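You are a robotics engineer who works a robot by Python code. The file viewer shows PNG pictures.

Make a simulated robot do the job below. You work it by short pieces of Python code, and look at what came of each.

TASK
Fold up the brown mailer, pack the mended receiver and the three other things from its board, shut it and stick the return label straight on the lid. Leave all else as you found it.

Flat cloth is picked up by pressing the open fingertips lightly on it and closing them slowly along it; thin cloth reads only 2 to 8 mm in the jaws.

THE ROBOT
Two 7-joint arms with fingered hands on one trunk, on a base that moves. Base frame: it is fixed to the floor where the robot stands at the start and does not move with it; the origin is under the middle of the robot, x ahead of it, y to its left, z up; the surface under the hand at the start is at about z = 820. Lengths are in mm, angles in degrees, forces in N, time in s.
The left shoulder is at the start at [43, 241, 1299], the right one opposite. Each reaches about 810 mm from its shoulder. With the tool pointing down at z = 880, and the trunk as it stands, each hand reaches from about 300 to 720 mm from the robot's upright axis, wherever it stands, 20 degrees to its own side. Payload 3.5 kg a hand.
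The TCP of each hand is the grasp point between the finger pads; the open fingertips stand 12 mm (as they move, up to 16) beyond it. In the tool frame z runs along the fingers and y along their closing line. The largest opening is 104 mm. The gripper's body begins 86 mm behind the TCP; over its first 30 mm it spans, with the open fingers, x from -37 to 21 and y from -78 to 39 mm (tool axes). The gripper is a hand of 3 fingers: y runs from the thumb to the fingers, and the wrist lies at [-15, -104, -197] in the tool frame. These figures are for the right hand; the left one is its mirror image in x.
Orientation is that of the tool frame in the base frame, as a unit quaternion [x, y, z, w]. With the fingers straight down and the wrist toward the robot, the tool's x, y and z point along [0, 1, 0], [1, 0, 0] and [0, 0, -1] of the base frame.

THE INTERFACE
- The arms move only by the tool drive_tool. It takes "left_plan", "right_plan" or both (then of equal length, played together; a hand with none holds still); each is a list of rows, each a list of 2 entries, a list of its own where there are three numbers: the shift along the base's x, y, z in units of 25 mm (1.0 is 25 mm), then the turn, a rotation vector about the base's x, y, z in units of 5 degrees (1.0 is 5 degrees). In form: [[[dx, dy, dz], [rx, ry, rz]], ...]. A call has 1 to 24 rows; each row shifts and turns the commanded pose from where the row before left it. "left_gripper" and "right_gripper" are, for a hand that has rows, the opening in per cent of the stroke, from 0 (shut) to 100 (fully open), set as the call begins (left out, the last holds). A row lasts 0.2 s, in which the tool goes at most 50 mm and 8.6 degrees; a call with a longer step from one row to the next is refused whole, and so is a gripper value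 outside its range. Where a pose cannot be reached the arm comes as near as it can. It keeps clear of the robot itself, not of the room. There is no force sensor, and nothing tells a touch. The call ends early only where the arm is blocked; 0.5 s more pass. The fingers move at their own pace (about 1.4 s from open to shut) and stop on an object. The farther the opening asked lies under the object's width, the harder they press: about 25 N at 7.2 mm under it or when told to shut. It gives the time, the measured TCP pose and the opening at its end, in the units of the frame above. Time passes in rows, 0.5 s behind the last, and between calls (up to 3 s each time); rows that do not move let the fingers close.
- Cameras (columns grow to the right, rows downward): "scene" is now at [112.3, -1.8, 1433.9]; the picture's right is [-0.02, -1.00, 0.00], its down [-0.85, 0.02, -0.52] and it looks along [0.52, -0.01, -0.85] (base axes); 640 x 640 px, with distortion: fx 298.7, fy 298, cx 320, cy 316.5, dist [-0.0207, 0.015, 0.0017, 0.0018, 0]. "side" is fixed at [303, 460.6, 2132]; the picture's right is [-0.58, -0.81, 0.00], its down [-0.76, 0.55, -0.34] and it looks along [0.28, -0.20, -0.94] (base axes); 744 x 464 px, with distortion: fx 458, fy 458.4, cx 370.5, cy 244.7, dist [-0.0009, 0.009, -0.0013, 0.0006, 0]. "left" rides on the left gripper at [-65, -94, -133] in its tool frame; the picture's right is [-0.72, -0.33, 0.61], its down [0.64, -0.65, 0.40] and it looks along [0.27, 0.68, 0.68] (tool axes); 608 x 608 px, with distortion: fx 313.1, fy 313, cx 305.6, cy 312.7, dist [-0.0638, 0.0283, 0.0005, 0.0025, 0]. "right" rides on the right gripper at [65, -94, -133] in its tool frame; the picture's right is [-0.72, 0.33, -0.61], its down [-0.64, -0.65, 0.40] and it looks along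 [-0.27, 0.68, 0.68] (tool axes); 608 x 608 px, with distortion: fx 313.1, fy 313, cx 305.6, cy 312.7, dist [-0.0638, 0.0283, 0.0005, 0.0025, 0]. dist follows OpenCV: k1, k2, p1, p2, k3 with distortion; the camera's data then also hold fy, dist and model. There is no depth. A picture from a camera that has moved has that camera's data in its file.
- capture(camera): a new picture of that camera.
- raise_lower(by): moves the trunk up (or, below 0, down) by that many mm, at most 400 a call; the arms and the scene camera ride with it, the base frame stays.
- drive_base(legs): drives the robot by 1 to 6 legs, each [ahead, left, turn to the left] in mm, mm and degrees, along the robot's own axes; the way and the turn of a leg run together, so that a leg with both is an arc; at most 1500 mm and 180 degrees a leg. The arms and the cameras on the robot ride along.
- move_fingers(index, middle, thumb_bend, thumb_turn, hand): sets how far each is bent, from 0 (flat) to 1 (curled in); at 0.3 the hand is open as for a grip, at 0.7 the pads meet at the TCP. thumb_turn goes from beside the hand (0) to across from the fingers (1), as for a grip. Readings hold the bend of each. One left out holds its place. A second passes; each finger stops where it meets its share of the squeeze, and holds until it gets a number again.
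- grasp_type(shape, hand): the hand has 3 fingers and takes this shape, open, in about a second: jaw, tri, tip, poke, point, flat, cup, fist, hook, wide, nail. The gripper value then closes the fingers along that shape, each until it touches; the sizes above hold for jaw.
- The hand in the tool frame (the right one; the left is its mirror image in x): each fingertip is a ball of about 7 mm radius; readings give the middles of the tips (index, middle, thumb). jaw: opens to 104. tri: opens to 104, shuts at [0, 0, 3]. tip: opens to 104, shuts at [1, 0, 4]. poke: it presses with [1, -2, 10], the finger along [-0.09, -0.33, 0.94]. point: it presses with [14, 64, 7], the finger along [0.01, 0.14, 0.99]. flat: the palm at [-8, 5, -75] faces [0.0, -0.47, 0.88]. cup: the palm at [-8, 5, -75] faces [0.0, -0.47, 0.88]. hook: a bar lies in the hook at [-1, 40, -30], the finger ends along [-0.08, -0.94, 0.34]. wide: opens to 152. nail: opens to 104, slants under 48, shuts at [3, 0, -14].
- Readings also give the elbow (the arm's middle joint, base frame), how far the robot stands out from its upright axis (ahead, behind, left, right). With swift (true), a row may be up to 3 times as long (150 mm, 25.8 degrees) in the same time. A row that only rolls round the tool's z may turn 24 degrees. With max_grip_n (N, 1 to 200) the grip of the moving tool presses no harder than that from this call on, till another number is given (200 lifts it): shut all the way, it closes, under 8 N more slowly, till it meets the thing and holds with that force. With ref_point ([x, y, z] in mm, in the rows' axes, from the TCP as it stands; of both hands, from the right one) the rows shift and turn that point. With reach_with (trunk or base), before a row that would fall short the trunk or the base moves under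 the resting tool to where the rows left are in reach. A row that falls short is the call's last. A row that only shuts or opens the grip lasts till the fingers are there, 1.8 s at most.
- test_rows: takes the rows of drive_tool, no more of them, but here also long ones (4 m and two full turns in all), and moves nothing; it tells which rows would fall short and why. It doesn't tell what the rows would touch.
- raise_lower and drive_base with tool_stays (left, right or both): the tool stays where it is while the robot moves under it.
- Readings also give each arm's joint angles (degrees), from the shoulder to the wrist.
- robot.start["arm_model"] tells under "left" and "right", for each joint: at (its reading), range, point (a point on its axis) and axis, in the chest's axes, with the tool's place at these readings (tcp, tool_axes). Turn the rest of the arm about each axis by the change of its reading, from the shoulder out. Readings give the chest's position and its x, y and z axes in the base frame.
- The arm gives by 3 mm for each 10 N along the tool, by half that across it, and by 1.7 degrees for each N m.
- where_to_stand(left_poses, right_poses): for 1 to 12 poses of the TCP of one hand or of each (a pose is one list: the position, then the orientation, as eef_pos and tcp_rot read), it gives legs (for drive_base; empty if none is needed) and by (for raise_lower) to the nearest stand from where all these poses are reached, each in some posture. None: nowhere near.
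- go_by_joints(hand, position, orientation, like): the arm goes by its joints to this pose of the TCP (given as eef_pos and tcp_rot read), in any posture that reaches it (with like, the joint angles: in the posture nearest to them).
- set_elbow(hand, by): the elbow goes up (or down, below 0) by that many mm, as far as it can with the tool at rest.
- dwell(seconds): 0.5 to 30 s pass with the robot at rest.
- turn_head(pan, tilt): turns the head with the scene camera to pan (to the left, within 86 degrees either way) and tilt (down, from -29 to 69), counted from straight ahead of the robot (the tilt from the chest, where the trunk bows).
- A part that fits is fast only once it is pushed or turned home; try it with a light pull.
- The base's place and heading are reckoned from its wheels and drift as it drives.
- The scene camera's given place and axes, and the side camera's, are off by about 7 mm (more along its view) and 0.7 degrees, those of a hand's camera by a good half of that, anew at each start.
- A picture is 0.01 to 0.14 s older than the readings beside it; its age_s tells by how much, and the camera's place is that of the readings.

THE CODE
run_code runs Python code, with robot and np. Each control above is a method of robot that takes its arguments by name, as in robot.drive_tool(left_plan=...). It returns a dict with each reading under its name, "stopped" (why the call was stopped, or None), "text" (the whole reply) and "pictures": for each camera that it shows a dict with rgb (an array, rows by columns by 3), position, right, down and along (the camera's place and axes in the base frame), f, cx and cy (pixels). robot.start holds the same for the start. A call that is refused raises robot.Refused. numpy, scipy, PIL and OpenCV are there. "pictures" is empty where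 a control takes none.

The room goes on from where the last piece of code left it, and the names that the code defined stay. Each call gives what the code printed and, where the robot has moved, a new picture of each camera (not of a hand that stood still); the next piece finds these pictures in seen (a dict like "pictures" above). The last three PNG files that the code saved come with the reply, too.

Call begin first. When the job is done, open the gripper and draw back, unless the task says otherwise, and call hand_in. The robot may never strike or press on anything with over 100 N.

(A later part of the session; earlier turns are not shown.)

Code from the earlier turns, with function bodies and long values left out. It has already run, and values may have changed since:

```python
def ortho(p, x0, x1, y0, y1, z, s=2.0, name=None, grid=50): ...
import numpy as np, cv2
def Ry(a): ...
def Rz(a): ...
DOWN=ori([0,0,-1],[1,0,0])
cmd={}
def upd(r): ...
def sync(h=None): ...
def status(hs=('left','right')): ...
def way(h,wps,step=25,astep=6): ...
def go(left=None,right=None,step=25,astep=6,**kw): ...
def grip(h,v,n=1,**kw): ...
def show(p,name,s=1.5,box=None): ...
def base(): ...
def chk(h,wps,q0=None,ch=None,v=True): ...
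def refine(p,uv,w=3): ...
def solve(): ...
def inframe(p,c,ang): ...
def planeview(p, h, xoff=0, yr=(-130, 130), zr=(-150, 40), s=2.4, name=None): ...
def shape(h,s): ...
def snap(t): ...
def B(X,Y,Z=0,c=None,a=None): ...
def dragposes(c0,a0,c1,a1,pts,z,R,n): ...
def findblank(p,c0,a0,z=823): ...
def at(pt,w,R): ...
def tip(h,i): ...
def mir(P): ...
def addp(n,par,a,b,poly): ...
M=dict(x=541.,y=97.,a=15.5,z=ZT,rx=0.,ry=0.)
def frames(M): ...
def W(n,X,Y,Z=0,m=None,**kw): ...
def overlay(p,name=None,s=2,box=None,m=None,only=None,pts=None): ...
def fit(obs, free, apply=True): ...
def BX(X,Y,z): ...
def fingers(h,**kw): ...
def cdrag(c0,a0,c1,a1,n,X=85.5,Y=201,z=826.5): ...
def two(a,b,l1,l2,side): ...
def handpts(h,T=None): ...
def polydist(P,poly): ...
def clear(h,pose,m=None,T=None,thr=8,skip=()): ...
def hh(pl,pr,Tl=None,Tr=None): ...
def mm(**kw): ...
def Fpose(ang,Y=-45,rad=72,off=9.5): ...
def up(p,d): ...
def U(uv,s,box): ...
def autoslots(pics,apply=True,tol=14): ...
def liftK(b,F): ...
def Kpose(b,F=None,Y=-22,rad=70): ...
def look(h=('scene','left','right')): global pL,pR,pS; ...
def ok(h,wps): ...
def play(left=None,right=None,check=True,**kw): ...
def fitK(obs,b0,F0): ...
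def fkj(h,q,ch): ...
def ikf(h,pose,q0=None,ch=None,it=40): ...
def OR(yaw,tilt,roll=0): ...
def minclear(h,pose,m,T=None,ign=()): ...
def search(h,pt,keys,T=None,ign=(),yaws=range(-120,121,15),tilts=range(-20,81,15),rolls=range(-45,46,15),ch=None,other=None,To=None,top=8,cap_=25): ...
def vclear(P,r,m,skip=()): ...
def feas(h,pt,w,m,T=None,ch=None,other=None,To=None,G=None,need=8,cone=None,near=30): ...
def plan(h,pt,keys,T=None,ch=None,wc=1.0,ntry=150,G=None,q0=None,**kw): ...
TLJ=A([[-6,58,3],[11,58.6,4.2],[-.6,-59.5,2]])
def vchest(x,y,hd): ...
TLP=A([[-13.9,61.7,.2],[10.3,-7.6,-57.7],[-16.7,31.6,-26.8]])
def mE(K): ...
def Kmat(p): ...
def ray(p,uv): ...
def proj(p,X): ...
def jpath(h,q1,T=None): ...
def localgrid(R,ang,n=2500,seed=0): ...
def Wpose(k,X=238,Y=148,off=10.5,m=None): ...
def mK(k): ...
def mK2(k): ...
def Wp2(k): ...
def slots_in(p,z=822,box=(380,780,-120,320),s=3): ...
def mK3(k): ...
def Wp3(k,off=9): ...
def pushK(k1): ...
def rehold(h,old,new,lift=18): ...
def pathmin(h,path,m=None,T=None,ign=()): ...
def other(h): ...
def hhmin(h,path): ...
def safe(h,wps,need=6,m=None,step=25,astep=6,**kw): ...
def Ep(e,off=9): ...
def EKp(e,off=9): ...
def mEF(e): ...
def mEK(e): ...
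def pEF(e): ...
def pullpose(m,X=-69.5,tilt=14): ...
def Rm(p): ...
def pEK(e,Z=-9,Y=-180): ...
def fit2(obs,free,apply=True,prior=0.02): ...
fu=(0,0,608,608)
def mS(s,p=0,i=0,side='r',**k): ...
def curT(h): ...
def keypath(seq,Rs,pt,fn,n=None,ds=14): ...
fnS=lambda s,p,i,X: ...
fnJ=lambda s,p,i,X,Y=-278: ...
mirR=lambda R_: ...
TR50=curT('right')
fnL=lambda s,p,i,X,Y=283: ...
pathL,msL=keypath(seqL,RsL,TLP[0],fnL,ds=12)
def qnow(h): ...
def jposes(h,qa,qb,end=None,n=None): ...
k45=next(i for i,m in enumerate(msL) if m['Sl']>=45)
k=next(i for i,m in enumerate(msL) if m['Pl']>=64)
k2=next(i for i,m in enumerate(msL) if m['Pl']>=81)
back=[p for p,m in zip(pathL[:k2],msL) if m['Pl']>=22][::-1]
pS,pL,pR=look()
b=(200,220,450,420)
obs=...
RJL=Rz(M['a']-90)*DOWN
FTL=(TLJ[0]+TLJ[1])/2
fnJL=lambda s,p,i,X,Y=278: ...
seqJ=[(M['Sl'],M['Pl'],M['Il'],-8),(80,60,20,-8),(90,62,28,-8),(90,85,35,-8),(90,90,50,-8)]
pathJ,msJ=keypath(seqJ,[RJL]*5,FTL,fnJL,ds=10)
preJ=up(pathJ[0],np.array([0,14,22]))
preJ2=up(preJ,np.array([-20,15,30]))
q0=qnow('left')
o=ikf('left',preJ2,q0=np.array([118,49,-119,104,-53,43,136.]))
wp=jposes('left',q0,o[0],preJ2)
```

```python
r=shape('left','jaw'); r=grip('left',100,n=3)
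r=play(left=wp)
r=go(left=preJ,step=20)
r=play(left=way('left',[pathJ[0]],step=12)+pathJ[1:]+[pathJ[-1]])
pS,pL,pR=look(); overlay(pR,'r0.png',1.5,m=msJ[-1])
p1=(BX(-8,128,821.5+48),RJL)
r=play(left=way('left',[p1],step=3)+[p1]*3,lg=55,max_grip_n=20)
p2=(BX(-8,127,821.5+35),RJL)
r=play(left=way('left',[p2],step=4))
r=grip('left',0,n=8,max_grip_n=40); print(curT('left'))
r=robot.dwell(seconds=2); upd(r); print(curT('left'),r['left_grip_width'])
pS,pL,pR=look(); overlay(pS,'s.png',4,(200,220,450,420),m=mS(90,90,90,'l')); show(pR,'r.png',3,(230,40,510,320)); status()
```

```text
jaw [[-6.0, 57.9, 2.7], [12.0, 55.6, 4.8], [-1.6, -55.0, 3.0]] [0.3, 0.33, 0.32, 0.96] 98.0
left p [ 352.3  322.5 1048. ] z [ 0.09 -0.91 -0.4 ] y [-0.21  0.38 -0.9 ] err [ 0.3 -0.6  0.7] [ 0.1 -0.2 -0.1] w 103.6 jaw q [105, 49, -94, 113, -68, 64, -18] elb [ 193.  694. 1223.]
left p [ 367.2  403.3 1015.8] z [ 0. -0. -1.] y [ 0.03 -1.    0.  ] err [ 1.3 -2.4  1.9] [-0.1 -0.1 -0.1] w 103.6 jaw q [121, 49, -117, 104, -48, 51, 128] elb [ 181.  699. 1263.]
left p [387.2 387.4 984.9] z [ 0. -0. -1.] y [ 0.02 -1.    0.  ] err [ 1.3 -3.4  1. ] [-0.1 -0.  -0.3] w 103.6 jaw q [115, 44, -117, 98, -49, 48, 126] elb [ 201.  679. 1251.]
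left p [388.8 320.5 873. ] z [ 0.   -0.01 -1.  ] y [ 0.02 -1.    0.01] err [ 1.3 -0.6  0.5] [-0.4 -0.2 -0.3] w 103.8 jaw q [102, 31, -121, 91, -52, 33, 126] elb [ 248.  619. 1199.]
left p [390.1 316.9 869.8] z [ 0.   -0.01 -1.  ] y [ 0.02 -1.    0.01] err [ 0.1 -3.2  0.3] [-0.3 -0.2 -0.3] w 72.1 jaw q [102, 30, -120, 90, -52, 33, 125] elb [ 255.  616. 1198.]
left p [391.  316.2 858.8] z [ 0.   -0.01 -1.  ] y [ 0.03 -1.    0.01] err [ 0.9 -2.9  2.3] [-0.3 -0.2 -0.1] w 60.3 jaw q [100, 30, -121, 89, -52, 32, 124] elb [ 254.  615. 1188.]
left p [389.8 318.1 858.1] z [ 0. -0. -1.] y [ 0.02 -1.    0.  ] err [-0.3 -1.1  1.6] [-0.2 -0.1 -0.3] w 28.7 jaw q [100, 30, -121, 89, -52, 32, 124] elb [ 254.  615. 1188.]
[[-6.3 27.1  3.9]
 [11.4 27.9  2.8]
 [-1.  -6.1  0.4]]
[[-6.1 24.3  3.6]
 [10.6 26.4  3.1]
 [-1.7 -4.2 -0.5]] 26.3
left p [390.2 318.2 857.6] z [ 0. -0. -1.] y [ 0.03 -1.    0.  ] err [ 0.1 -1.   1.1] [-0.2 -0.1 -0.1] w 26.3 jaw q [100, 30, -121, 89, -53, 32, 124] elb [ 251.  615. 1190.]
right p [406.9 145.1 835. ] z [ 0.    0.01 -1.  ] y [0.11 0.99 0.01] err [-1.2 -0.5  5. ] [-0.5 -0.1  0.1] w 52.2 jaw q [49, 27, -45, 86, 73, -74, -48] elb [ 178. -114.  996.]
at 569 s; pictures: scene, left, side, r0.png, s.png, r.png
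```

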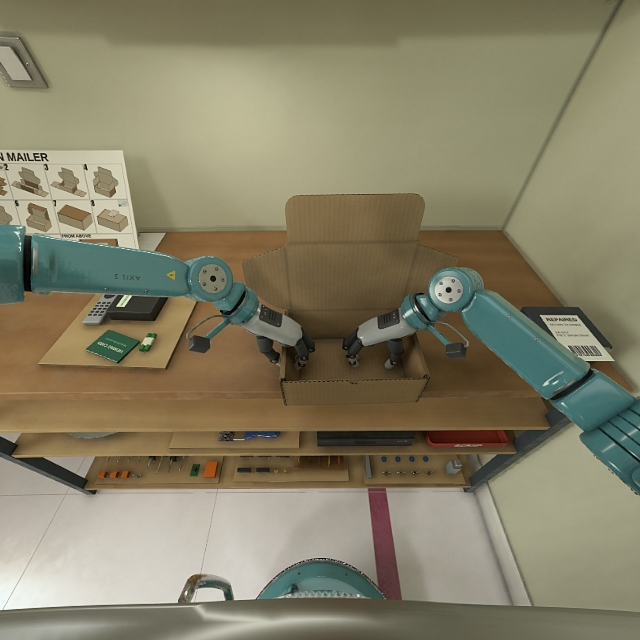

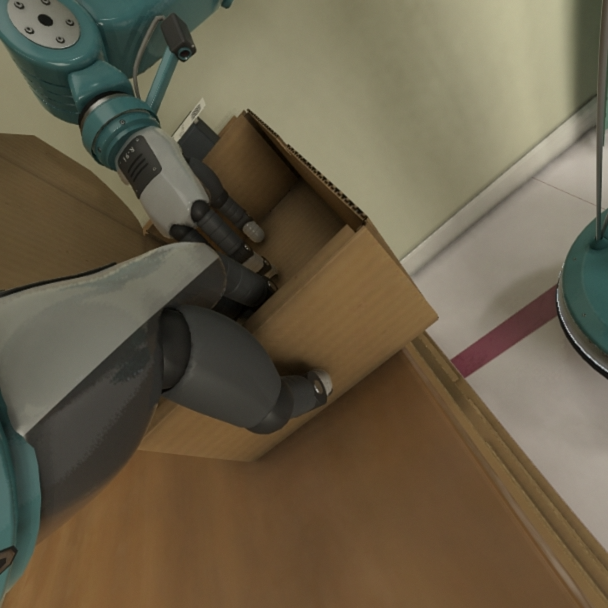

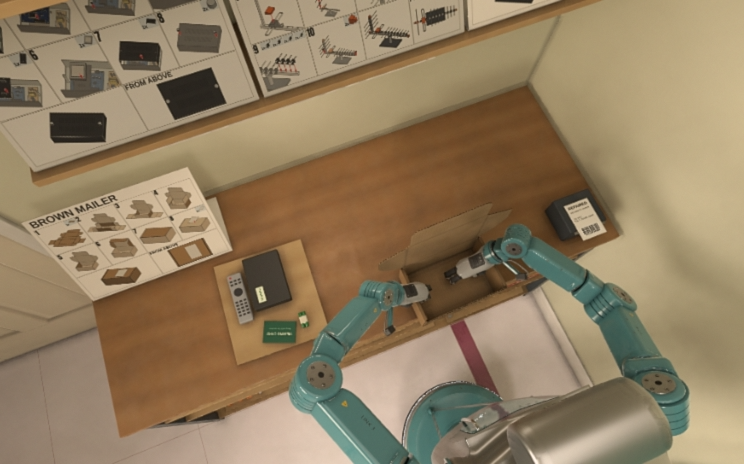

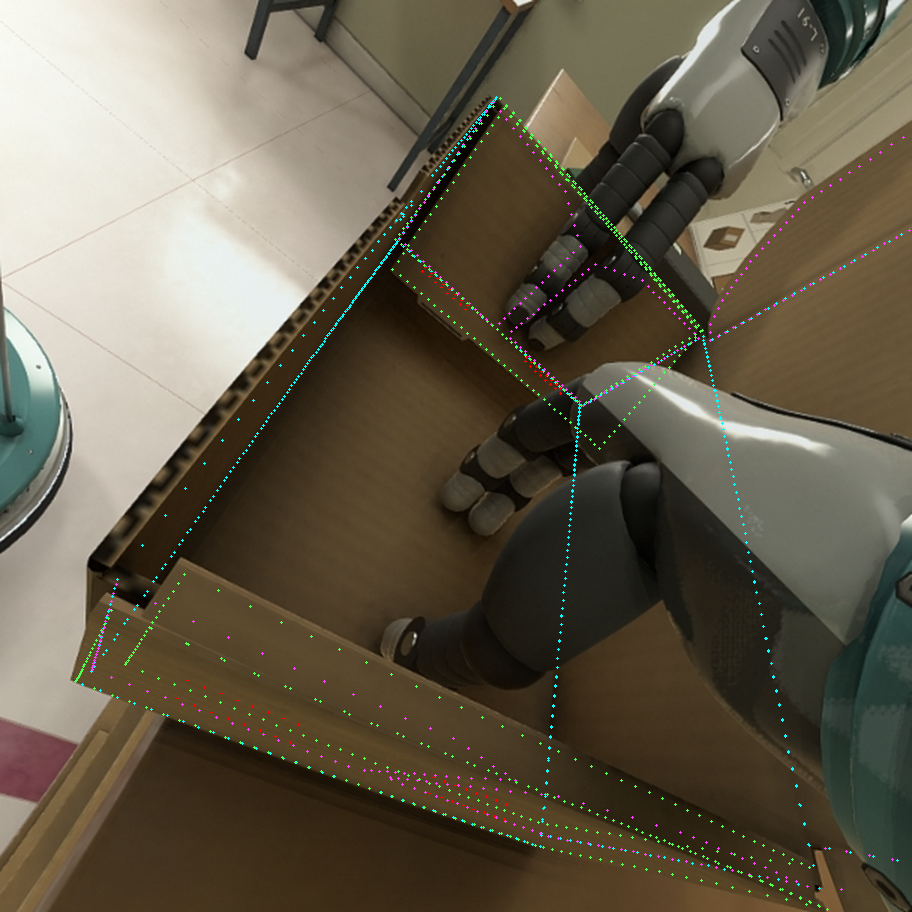

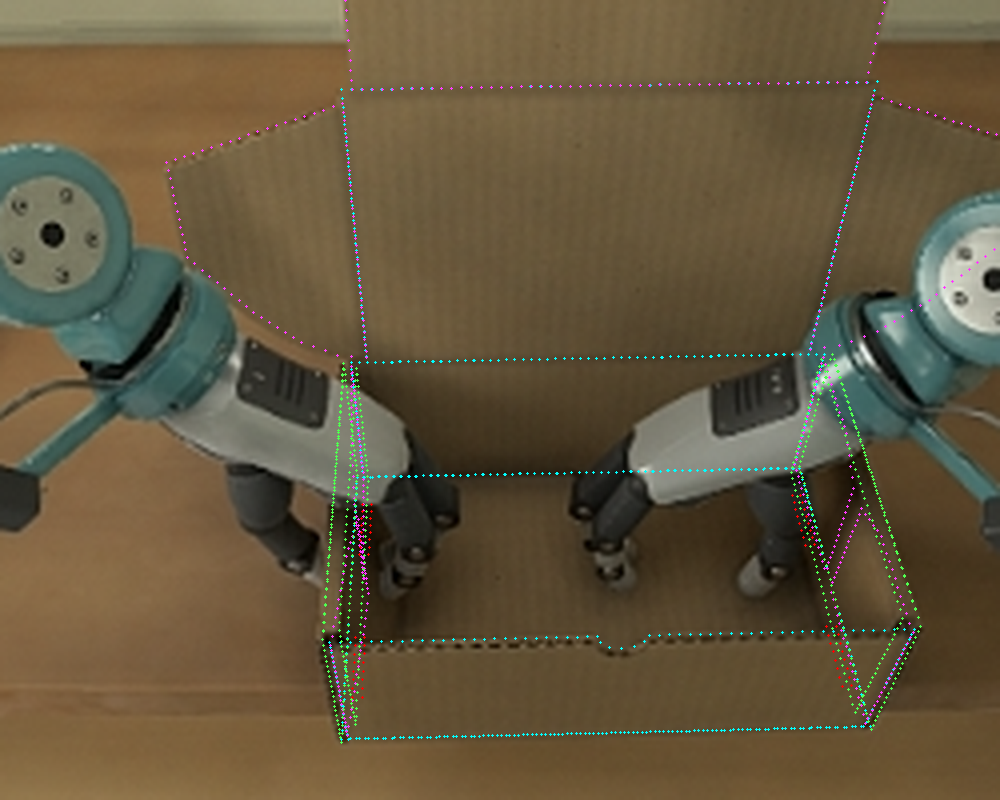

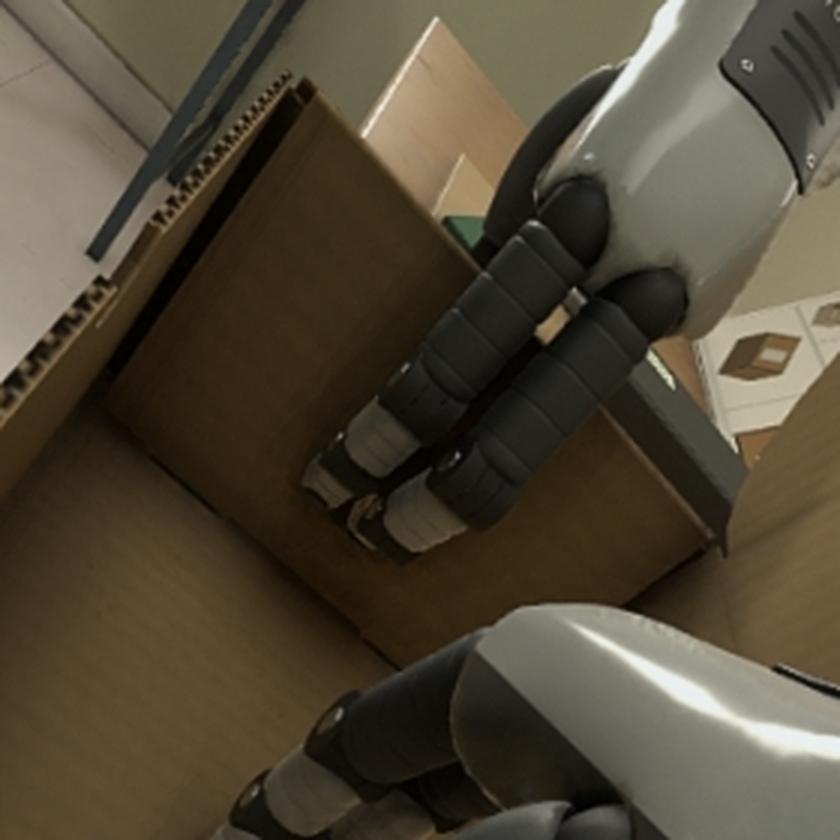

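```python
for n_ in (50,55):
    r=grip('left',0,n=8,max_grip_n=n_); T_=curT('left'); print(n_,np.round((T_[0,1]+T_[1,1])/2-T_[2,1],1),r['left_bend'])
    r=robot.dwell(seconds=2); upd(r); T_=curT('left'); sep=(T_[0,1]+T_[1,1])/2-T_[2,1]; print(np.round(sep,1),r['left_grip_width'])
    if sep<20: break
pS,pL,pR=look(); show(pR,'r.png',4,(230,130,450,310)); status()
```

```text
left p [390.6 320.4 857.9] z [ 0. -0. -1.] y [ 0.03 -1.    0.  ] err [0.5 1.3 1.4] [-0.2 -0.1 -0.1] w 25.8 jaw q [100, 30, -121, 89, -53, 32, 124] elb [ 252.  619. 1189.]
50 28.8 [0.58, 0.57, 0.78, 1.0]
27.5 25.4
left p [390.6 320.6 857.7] z [ 0. -0. -1.] y [ 0.03 -1.    0.  ] err [0.6 1.5 1.2] [-0.1 -0.  -0.1] w 25.1 jaw q [100, 30, -121, 89, -53, 32, 124] elb [ 252.  619. 1189.]
55 26.5 [0.58, 0.58, 0.77, 1.0]
25.1 22.9
left p [390.5 320.6 857.6] z [ 0. -0. -1.] y [ 0.03 -1.    0.  ] err [0.5 1.5 1.1] [-0.1 -0.  -0.1] w 22.9 jaw q [100, 30, -121, 89, -53, 32, 124] elb [ 252.  619. 1189.]
right p [406.9 144.8 835.3] z [ 0.    0.01 -1.  ] y [0.11 0.99 0.01] err [-1.1 -0.8  5.3] [-0.6 -0.1 -0. ] w 53.1 jaw q [49, 27, -45, 86, 73, -74, -48] elb [ 177. -112.  999.]
at 577 s; pictures: scene, left, side, r.png
```

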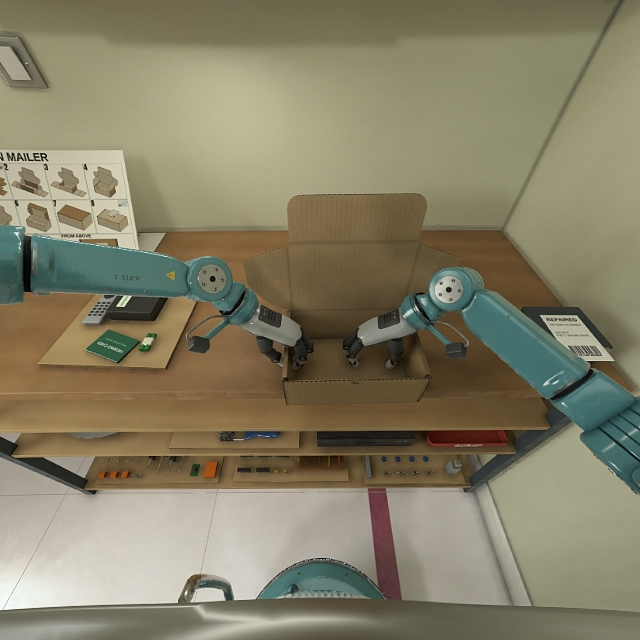

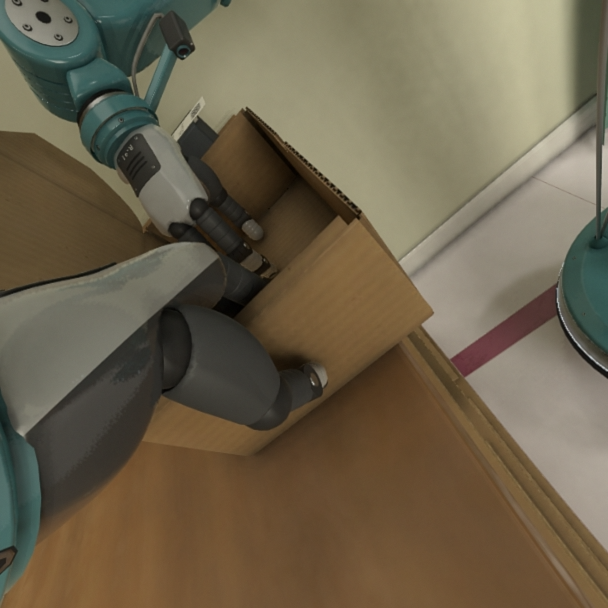

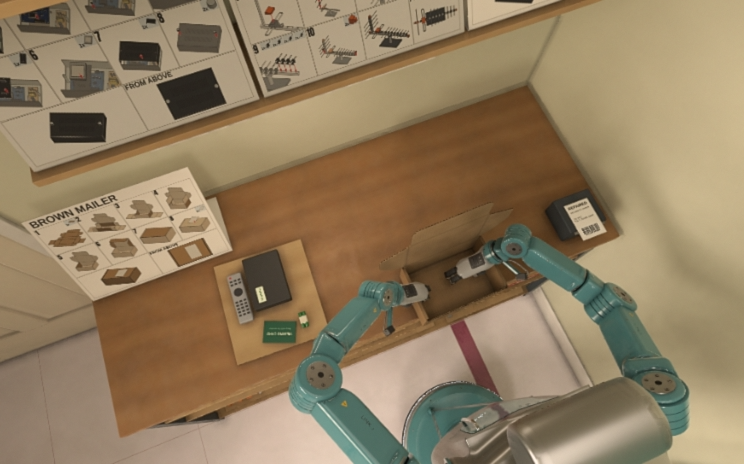

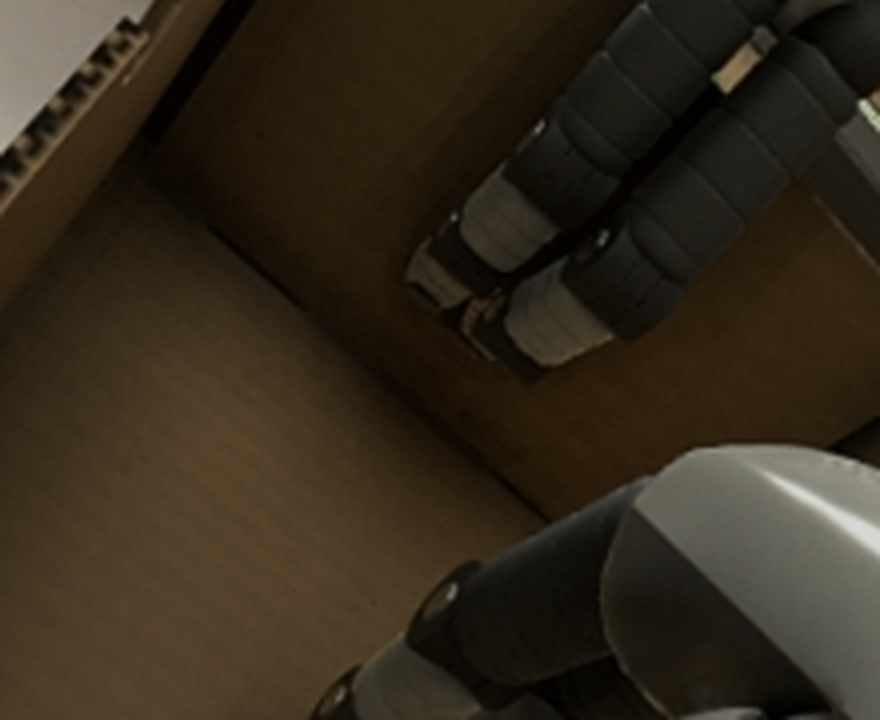

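```python
def sepf(h): T_=curT(h); return round((T_[0,1]+T_[1,1])/2-T_[2,1],1)
r=play(left=way('left',[up(cmd['left'],np.array([0,4,0]))],step=1),quiet=True) if False else go(left=up(cmd['left'],np.array([0,4,0])),step=1)
print(sepf('left'))
for i in range(4):
    r=robot.dwell(seconds=2); upd(r); print(sepf('left'),r['left_grip_width'],r['left_bend'],curT('left')[:,1])
    if sepf('left')<19.5: break
pS,pL,pR=look(); show(pR,'r.png',4,(230,130,450,310)); status()
```

```text
left p [389.8 321.8 857.9] z [ 0. -0. -1.] y [ 0.03 -1.    0.  ] err [-0.2 -1.4  1.4] [-0.1 -0.  -0.1] w 18.1 jaw q [100, 30, -121, 90, -53, 32, 124] elb [ 251.  618. 1192.]
18.7
18.7 18.1 [0.6, 0.6, 0.74, 1.0] [19.9 21.3  1.9]
left p [389.8 321.8 857.9] z [ 0. -0. -1.] y [ 0.03 -1.    0.  ] err [-0.2 -1.4  1.4] [-0.1 -0.  -0.1] w 18.1 jaw q [100, 30, -121, 90, -53, 32, 124] elb [ 251.  618. 1192.]
right p [406.8 143.9 835.3] z [ 0.    0.01 -1.  ] y [0.11 0.99 0.01] err [-1.2 -1.6  5.3] [-0.6 -0.1 -0. ] w 50.5 jaw q [49, 27, -45, 86, 73, -74, -48] elb [ 179. -117.  997.]
at 581 s; pictures: scene, right, left, side, r.png
```

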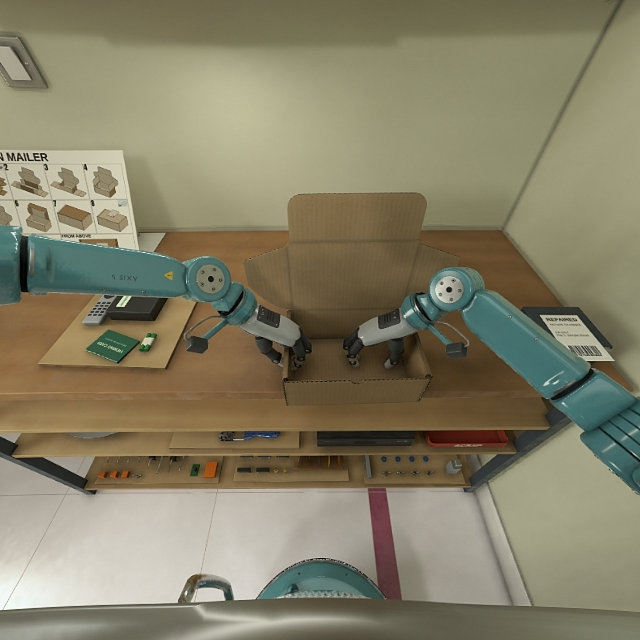

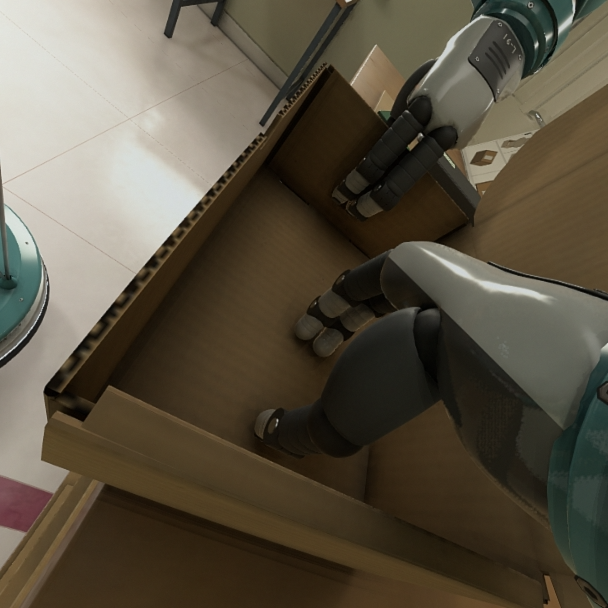

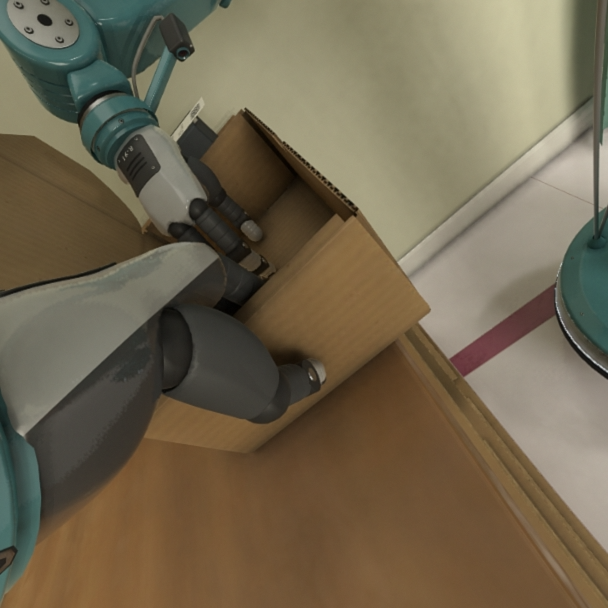

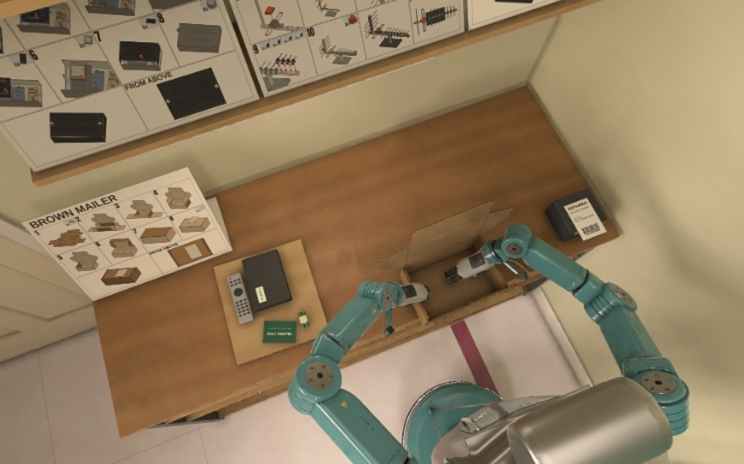

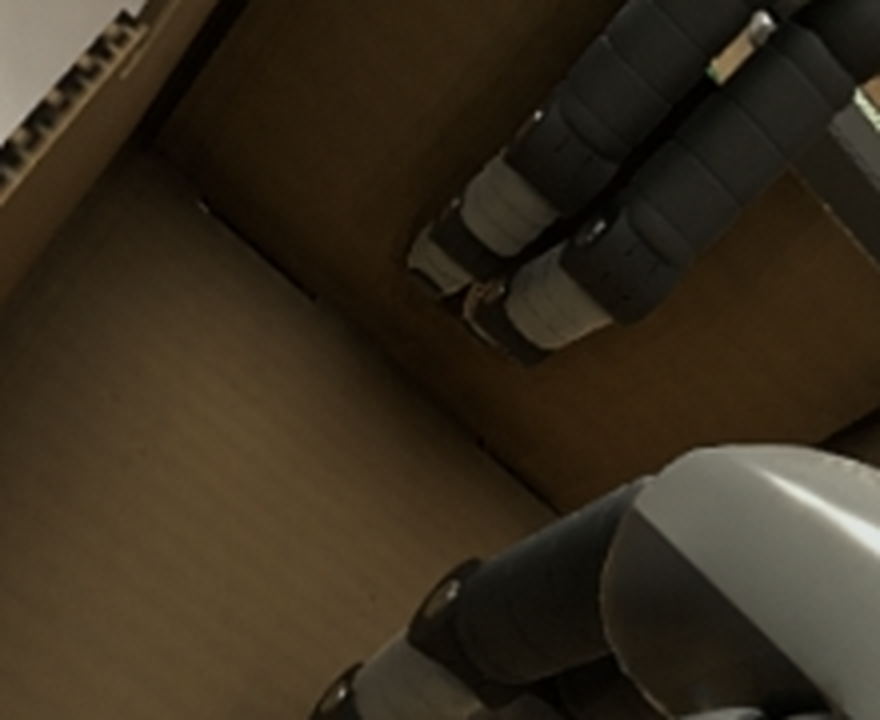

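```python
M.update(Sl=90,Pl=90,Il=90,eFl=90,eKl=90,y=M['y']-6)
r=grip('left',65,n=6,max_grip_n=25)
r=go(left=up(cmd['left'],np.array([0,0,100])),right=up(cmd['right'],np.array([0,0,125])),step=20)
r=robot.dwell(seconds=3); upd(r)
pS,pL,pR=look(); show(pL,'l.png',1.5); show(pR,'r.png',1.5); overlay(pS,'s.png',4,(230,180,480,420))
```

```text
left p [391.3 322.8 858.3] z [ 0. -0. -1.] y [ 0.02 -1.    0.  ] err [ 1.3 -0.4  1.8] [-0.1 -0.  -0.3] w 68.0 jaw q [100, 30, -121, 90, -53, 32, 124] elb [ 250.  620. 1190.]
left p [391.2 321.9 959. ] z [ 0. -0. -1.] y [ 0.02 -1.    0.  ] err [ 1.2 -1.2  2.5] [-0.1 -0.  -0.3] w 68.0 jaw q [113, 33, -119, 96, -50, 40, 131] elb [ 236.  633. 1251.]
right p [406.8 143.8 955.6] z [ 0.    0.02 -1.  ] y [0.11 0.99 0.02] err [-1.3 -1.7  0.6] [ 0.2 -0.  -0. ] w 52.0 jaw q [59, 29, -40, 95, 79, -86, -36] elb [ 207. -122. 1039.]
at 588 s; pictures: scene, right, left, side, l.png, r.png, s.png
```

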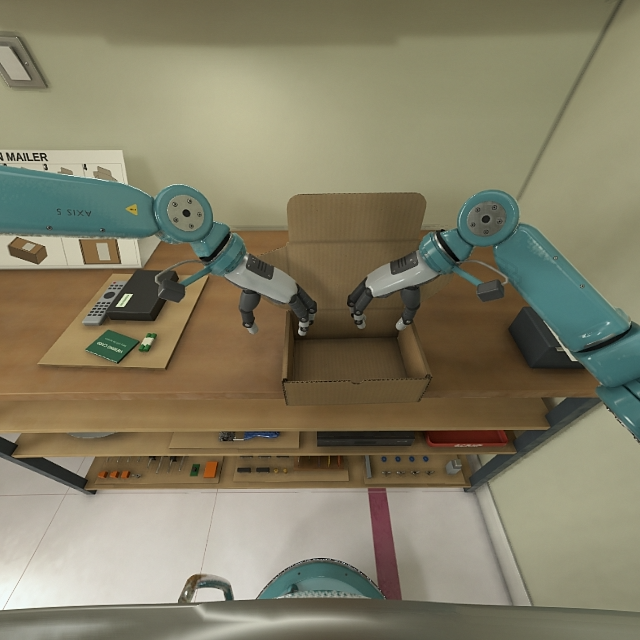

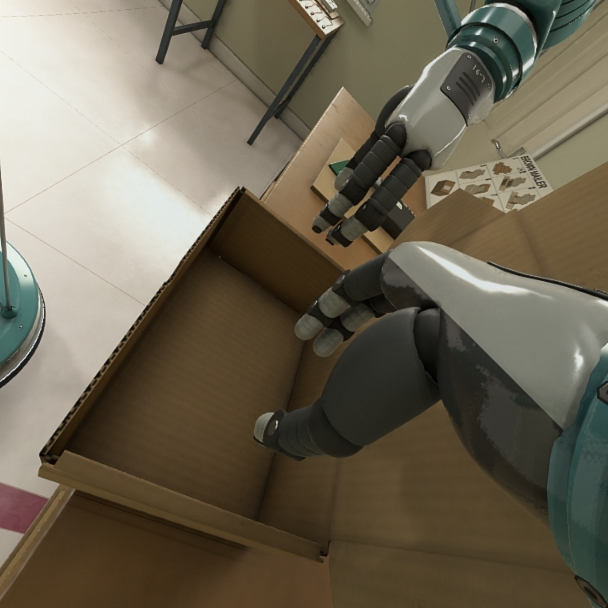

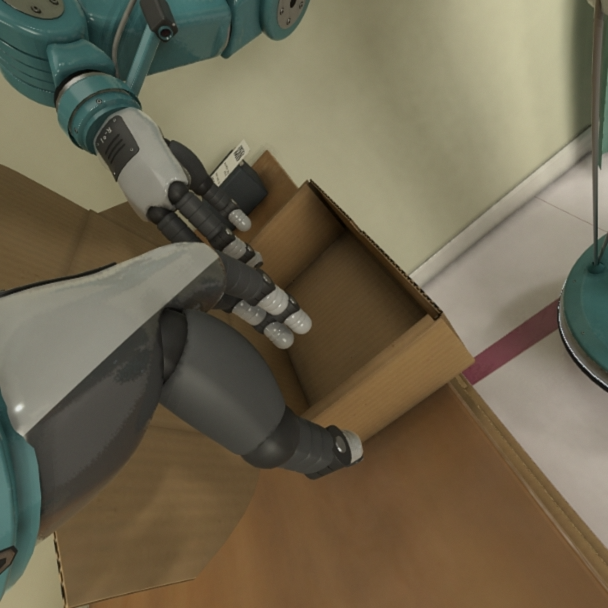

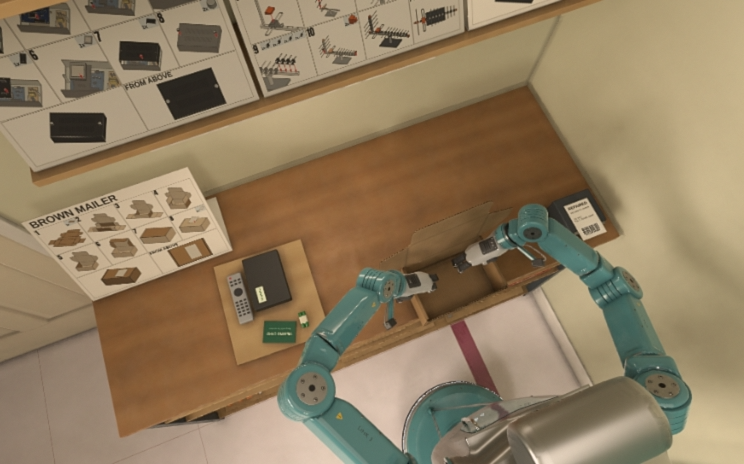

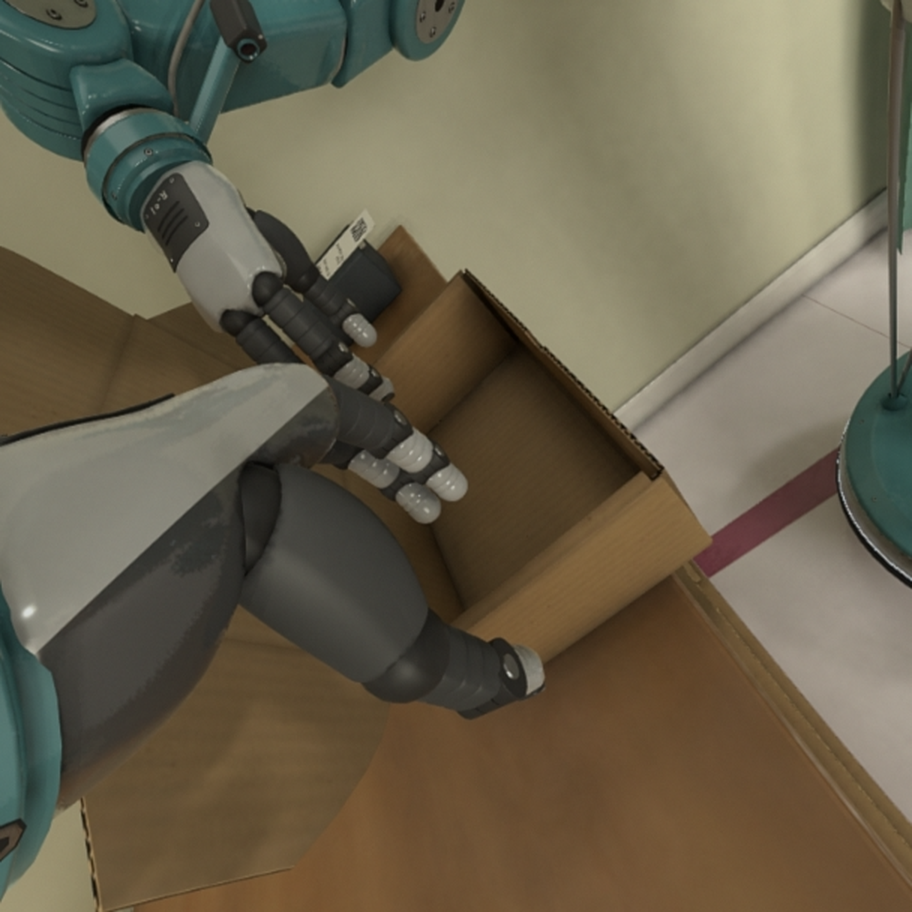

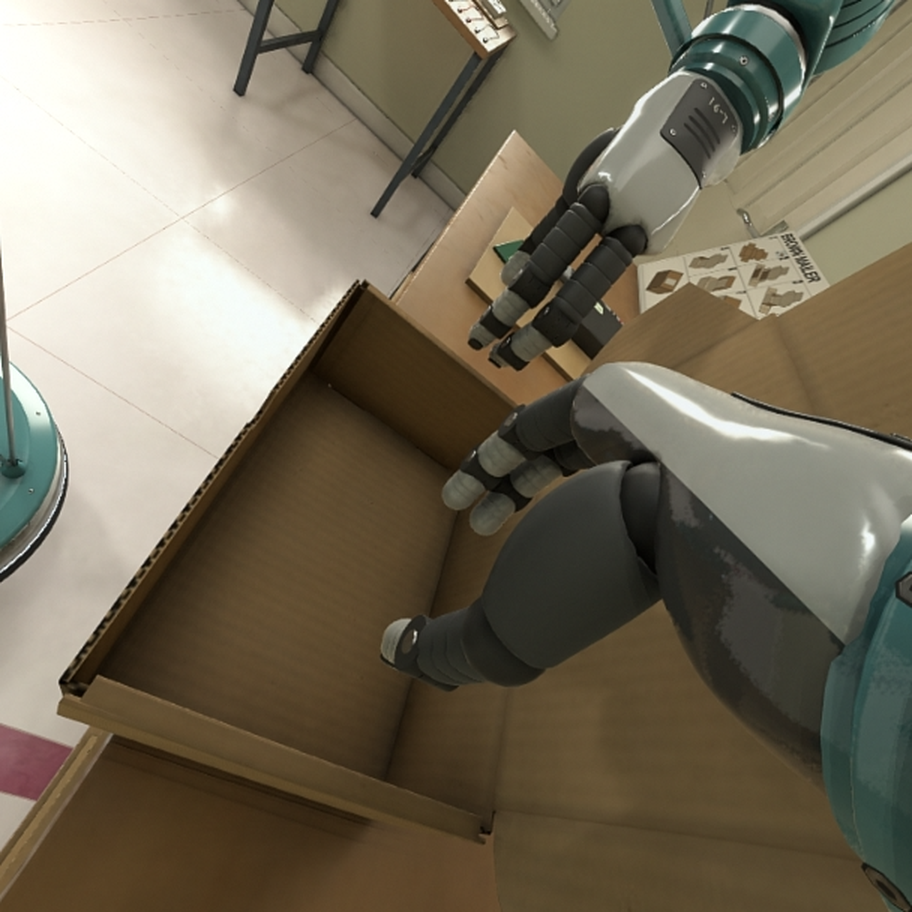

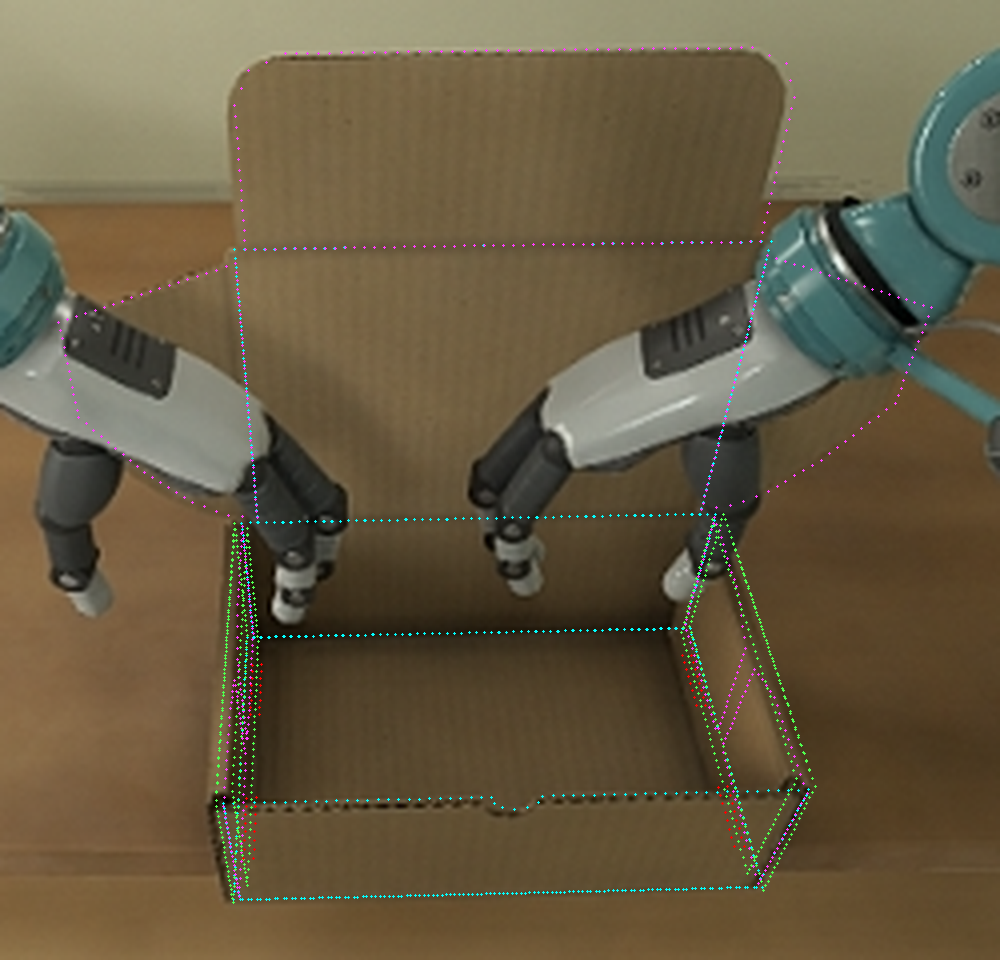

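```python
obs=[(pL,'F',-165,-120,U((466,271),1.5,fu)),(pL,'F',-165,120,U((661,470),1.5,fu)),(pL,'Sl',-80,123,U((711,542),1.5,fu)),
(pR,'F',-165,120,U((360,282),1.5,fu)),(pR,'F',-165,-120,U((63,682),1.5,fu)),(pR,'K',165.5,-120,U((490,825),1.5,fu))]
fit2(obs,['x','y','a','F'])
g=(BX(0,119.7,821.5+62),Rz(M['a']-90)*DOWN)
r=go(left=[up(g,60),g],step=20)
r=grip('left',0,n=6,max_grip_n=12); r=robot.dwell(seconds=1); upd(r); print(sepf('left'),curT('left'))
m1=mm(x=440,y=330,a=0)
g1=(np.array([440,330+119.7,821.5+62]),Rz(-90)*DOWN)
r=go(right=up(cmd['right'],np.array([-70,-110,40])),step=30)
r=go(left=g1,step=10,astep=1)
r=grip('left',65,n=5,max_grip_n=25)
r=go(left=up(g1,np.array([0,0,90])),step=20)
M.update(x=440,y=330,a=0)
pS,pL,pR=look(); overlay(pS,'s.png',4,(150,180,400,420)); overlay(pR,'r.png',1.5)
```

```text
{'x': np.float64(402.7), 'y': np.float64(191.1), 'a': np.float64(1.7), 'F': np.float64(86.9)} res [ 0.5 -1.2  2.6 -0.7  1.4  0.5 -0.1 -0.6  2.4 -0.3 -0.5  4.3]
left p [398.2 309.5 883.3] z [ 0. -0. -1.] y [ 0.02 -1.    0.  ] err [-1.  -1.3 -0.2] [-0.1 -0.  -0.3] w 68.0 jaw q [103, 29, -120, 89, -52, 34, 126] elb [ 251.  611. 1203.]
left p [397.5 310.3 884.1] z [-0. -0. -1.] y [ 0.03 -1.    0.  ] err [-1.7 -0.5  0.6] [-0.1  0.1 -0.2] w 2.7 jaw q [103, 29, -120, 89, -51, 34, 126] elb [ 253.  610. 1207.]
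19.4 [[ -7.2   4.9   5.4]
 [ 11.    6.1   3.7]
 [ -0.2 -13.9   3.4]]
right p [335.9  34.  996. ] z [ 0.    0.02 -1.  ] y [0.11 0.99 0.02] err [-2.2 -1.6  1. ] [ 0.2 -0.   0.1] w 52.0 jaw q [50, 50, -27, 113, 94, -90, -36] elb [ 133. -216. 1059.]
left p [441.5 448.6 886.1] z [ 0.  0. -1.] y [-0.01 -1.   -0.  ] err [ 1.5 -1.1  2.6] [ 0.  -0.1 -0.4] w 2.3 jaw q [98, 41, -112, 75, -45, 54, 102] elb [ 223.  667. 1186.]
left p [441.3 448.4 886.1] z [ 0.  0. -1.] y [-0.01 -1.   -0.  ] err [ 1.3 -1.3  2.6] [ 0.1 -0.1 -0.4] w 67.2 jaw q [98, 41, -112, 75, -45, 54, 102] elb [ 223.  667. 1186.]
left p [440.5 448.8 975.5] z [ 0.  0. -1.] y [-0.01 -1.   -0.  ] err [ 0.5 -0.9  2. ] [ 0.1 -0.1 -0.4] w 67.2 jaw q [108, 44, -111, 79, -45, 61, 110] elb [ 210.  676. 1225.]
at 604 s; pictures: scene, right, left, side, s.png, r.png
```

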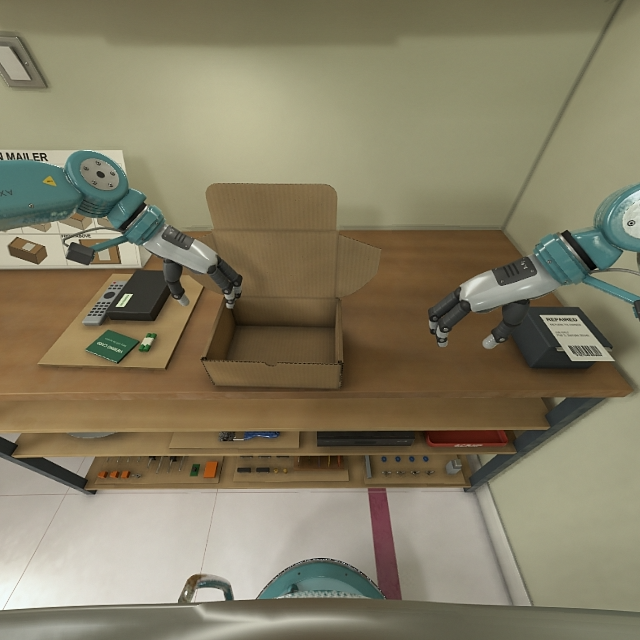

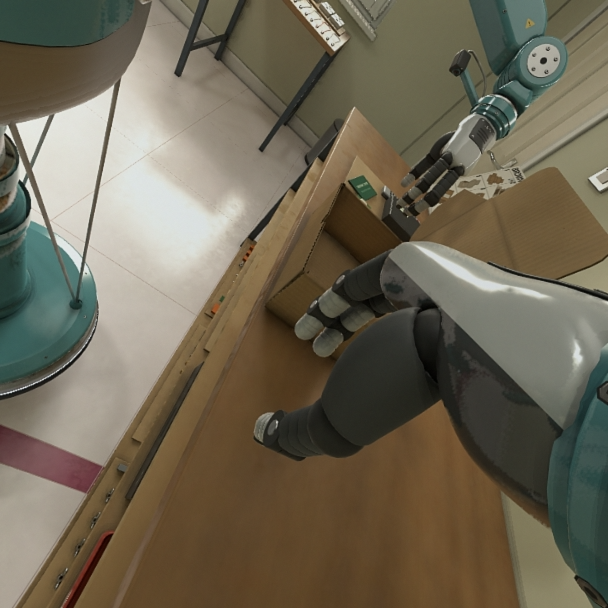

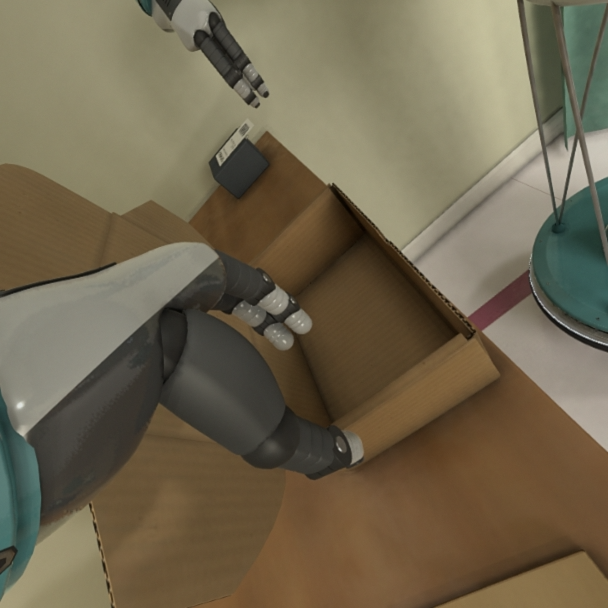

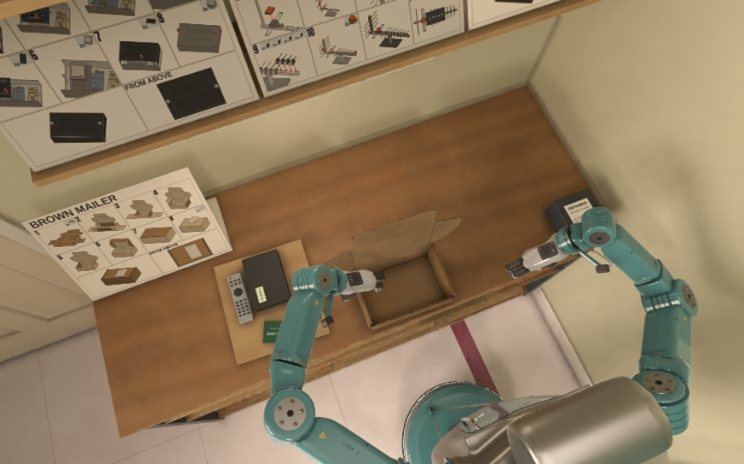

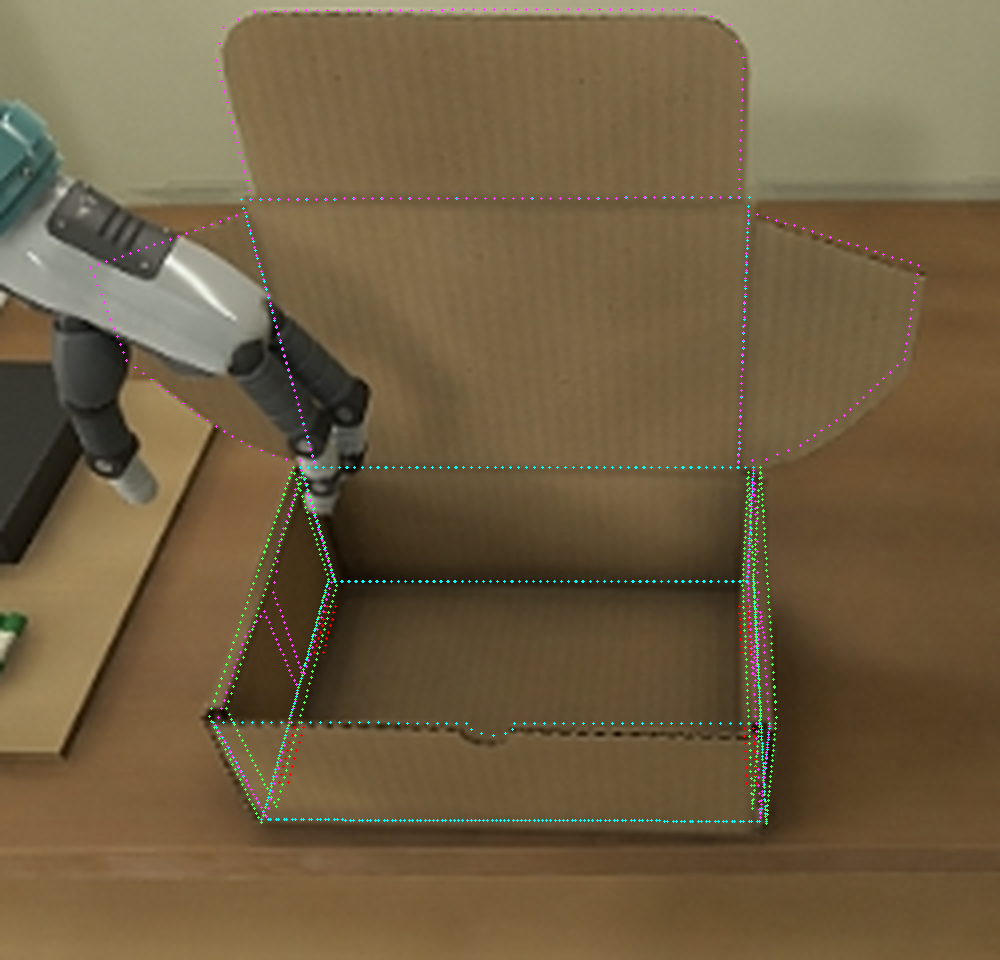

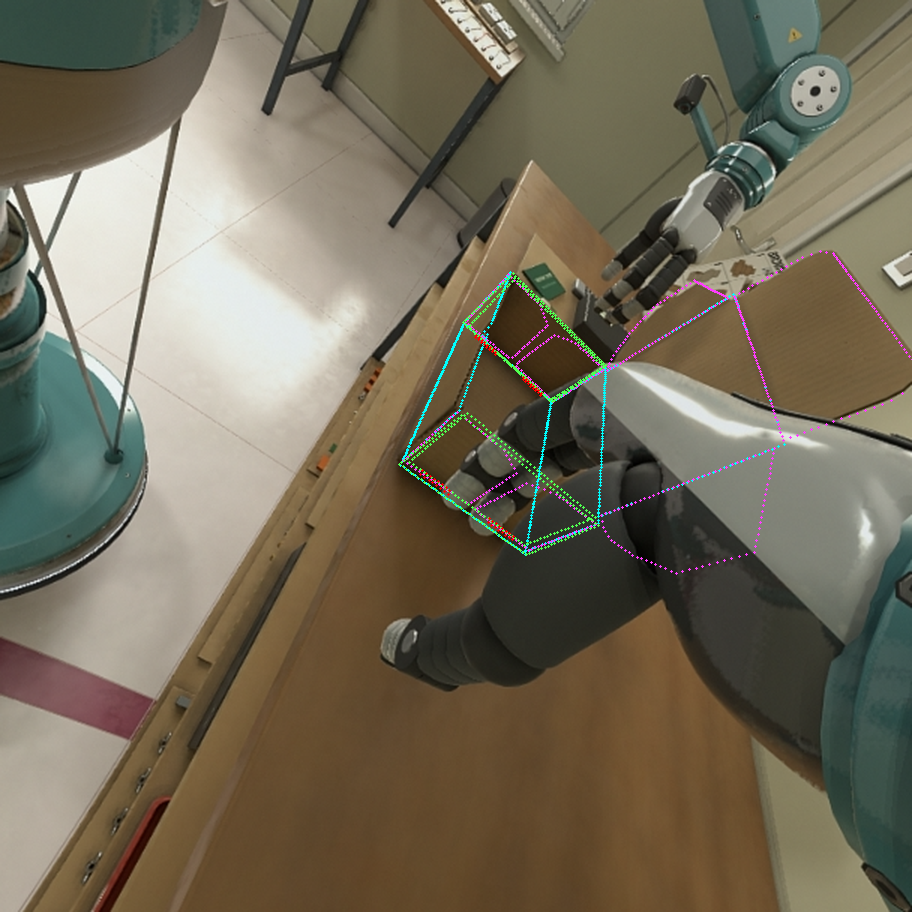

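```python
r=go(left=up(cmd['left'],np.array([-70,30,40])),right=up(cmd['right'],np.array([-20,-30,20])),step=30)
r=robot.drive_base(legs=[[40,190,0]]); upd(r); sync(); print(r['stopped'],base())
status()
pS,pL,pR=look(); ortho(pS,380,760,520,880,826,2.5,'o.png',20); overlay(pS,'s.png',2,(0,100,640,560))
```

```text
left p [ 371.   480.7 1015.5] z [ 0.  0. -1.] y [-0.01 -1.   -0.  ] err [1. 1. 2.] [ 0.1 -0.1 -0.4] w 67.2 jaw q [116, 58, -113, 98, -48, 62, 116] elb [ 153.  728. 1246.]
right p [ 315.6    5.1 1016.5] z [ 0.    0.02 -1.  ] y [0.11 0.99 0.02] err [-2.4 -0.5  1.5] [ 0.2 -0.  -0. ] w 52.0 jaw q [47, 56, -22, 115, 99, -91, -37] elb [ 109. -237. 1079.]
None [-48.70996488 434.93492539   0.1       ]
left p [ 411.6  670.5 1014.3] z [ 0.  0. -1.] y [-0.01 -1.   -0.  ] err [0. 0. 0.] [0. 0. 0.] w 67.2 jaw q [116, 58, -113, 98, -48, 62, 117] elb [ 189.  918. 1247.]
right p [ 356.7  196.8 1016.1] z [ 0.    0.02 -1.  ] y [0.11 0.99 0.02] err [0. 0. 0.] [0. 0. 0.] w 52.0 jaw q [47, 56, -22, 115, 99, -91, -37] elb [ 151.  -45. 1081.]
at 607 s; pictures: scene, right, left, side, o.png, s.png
```

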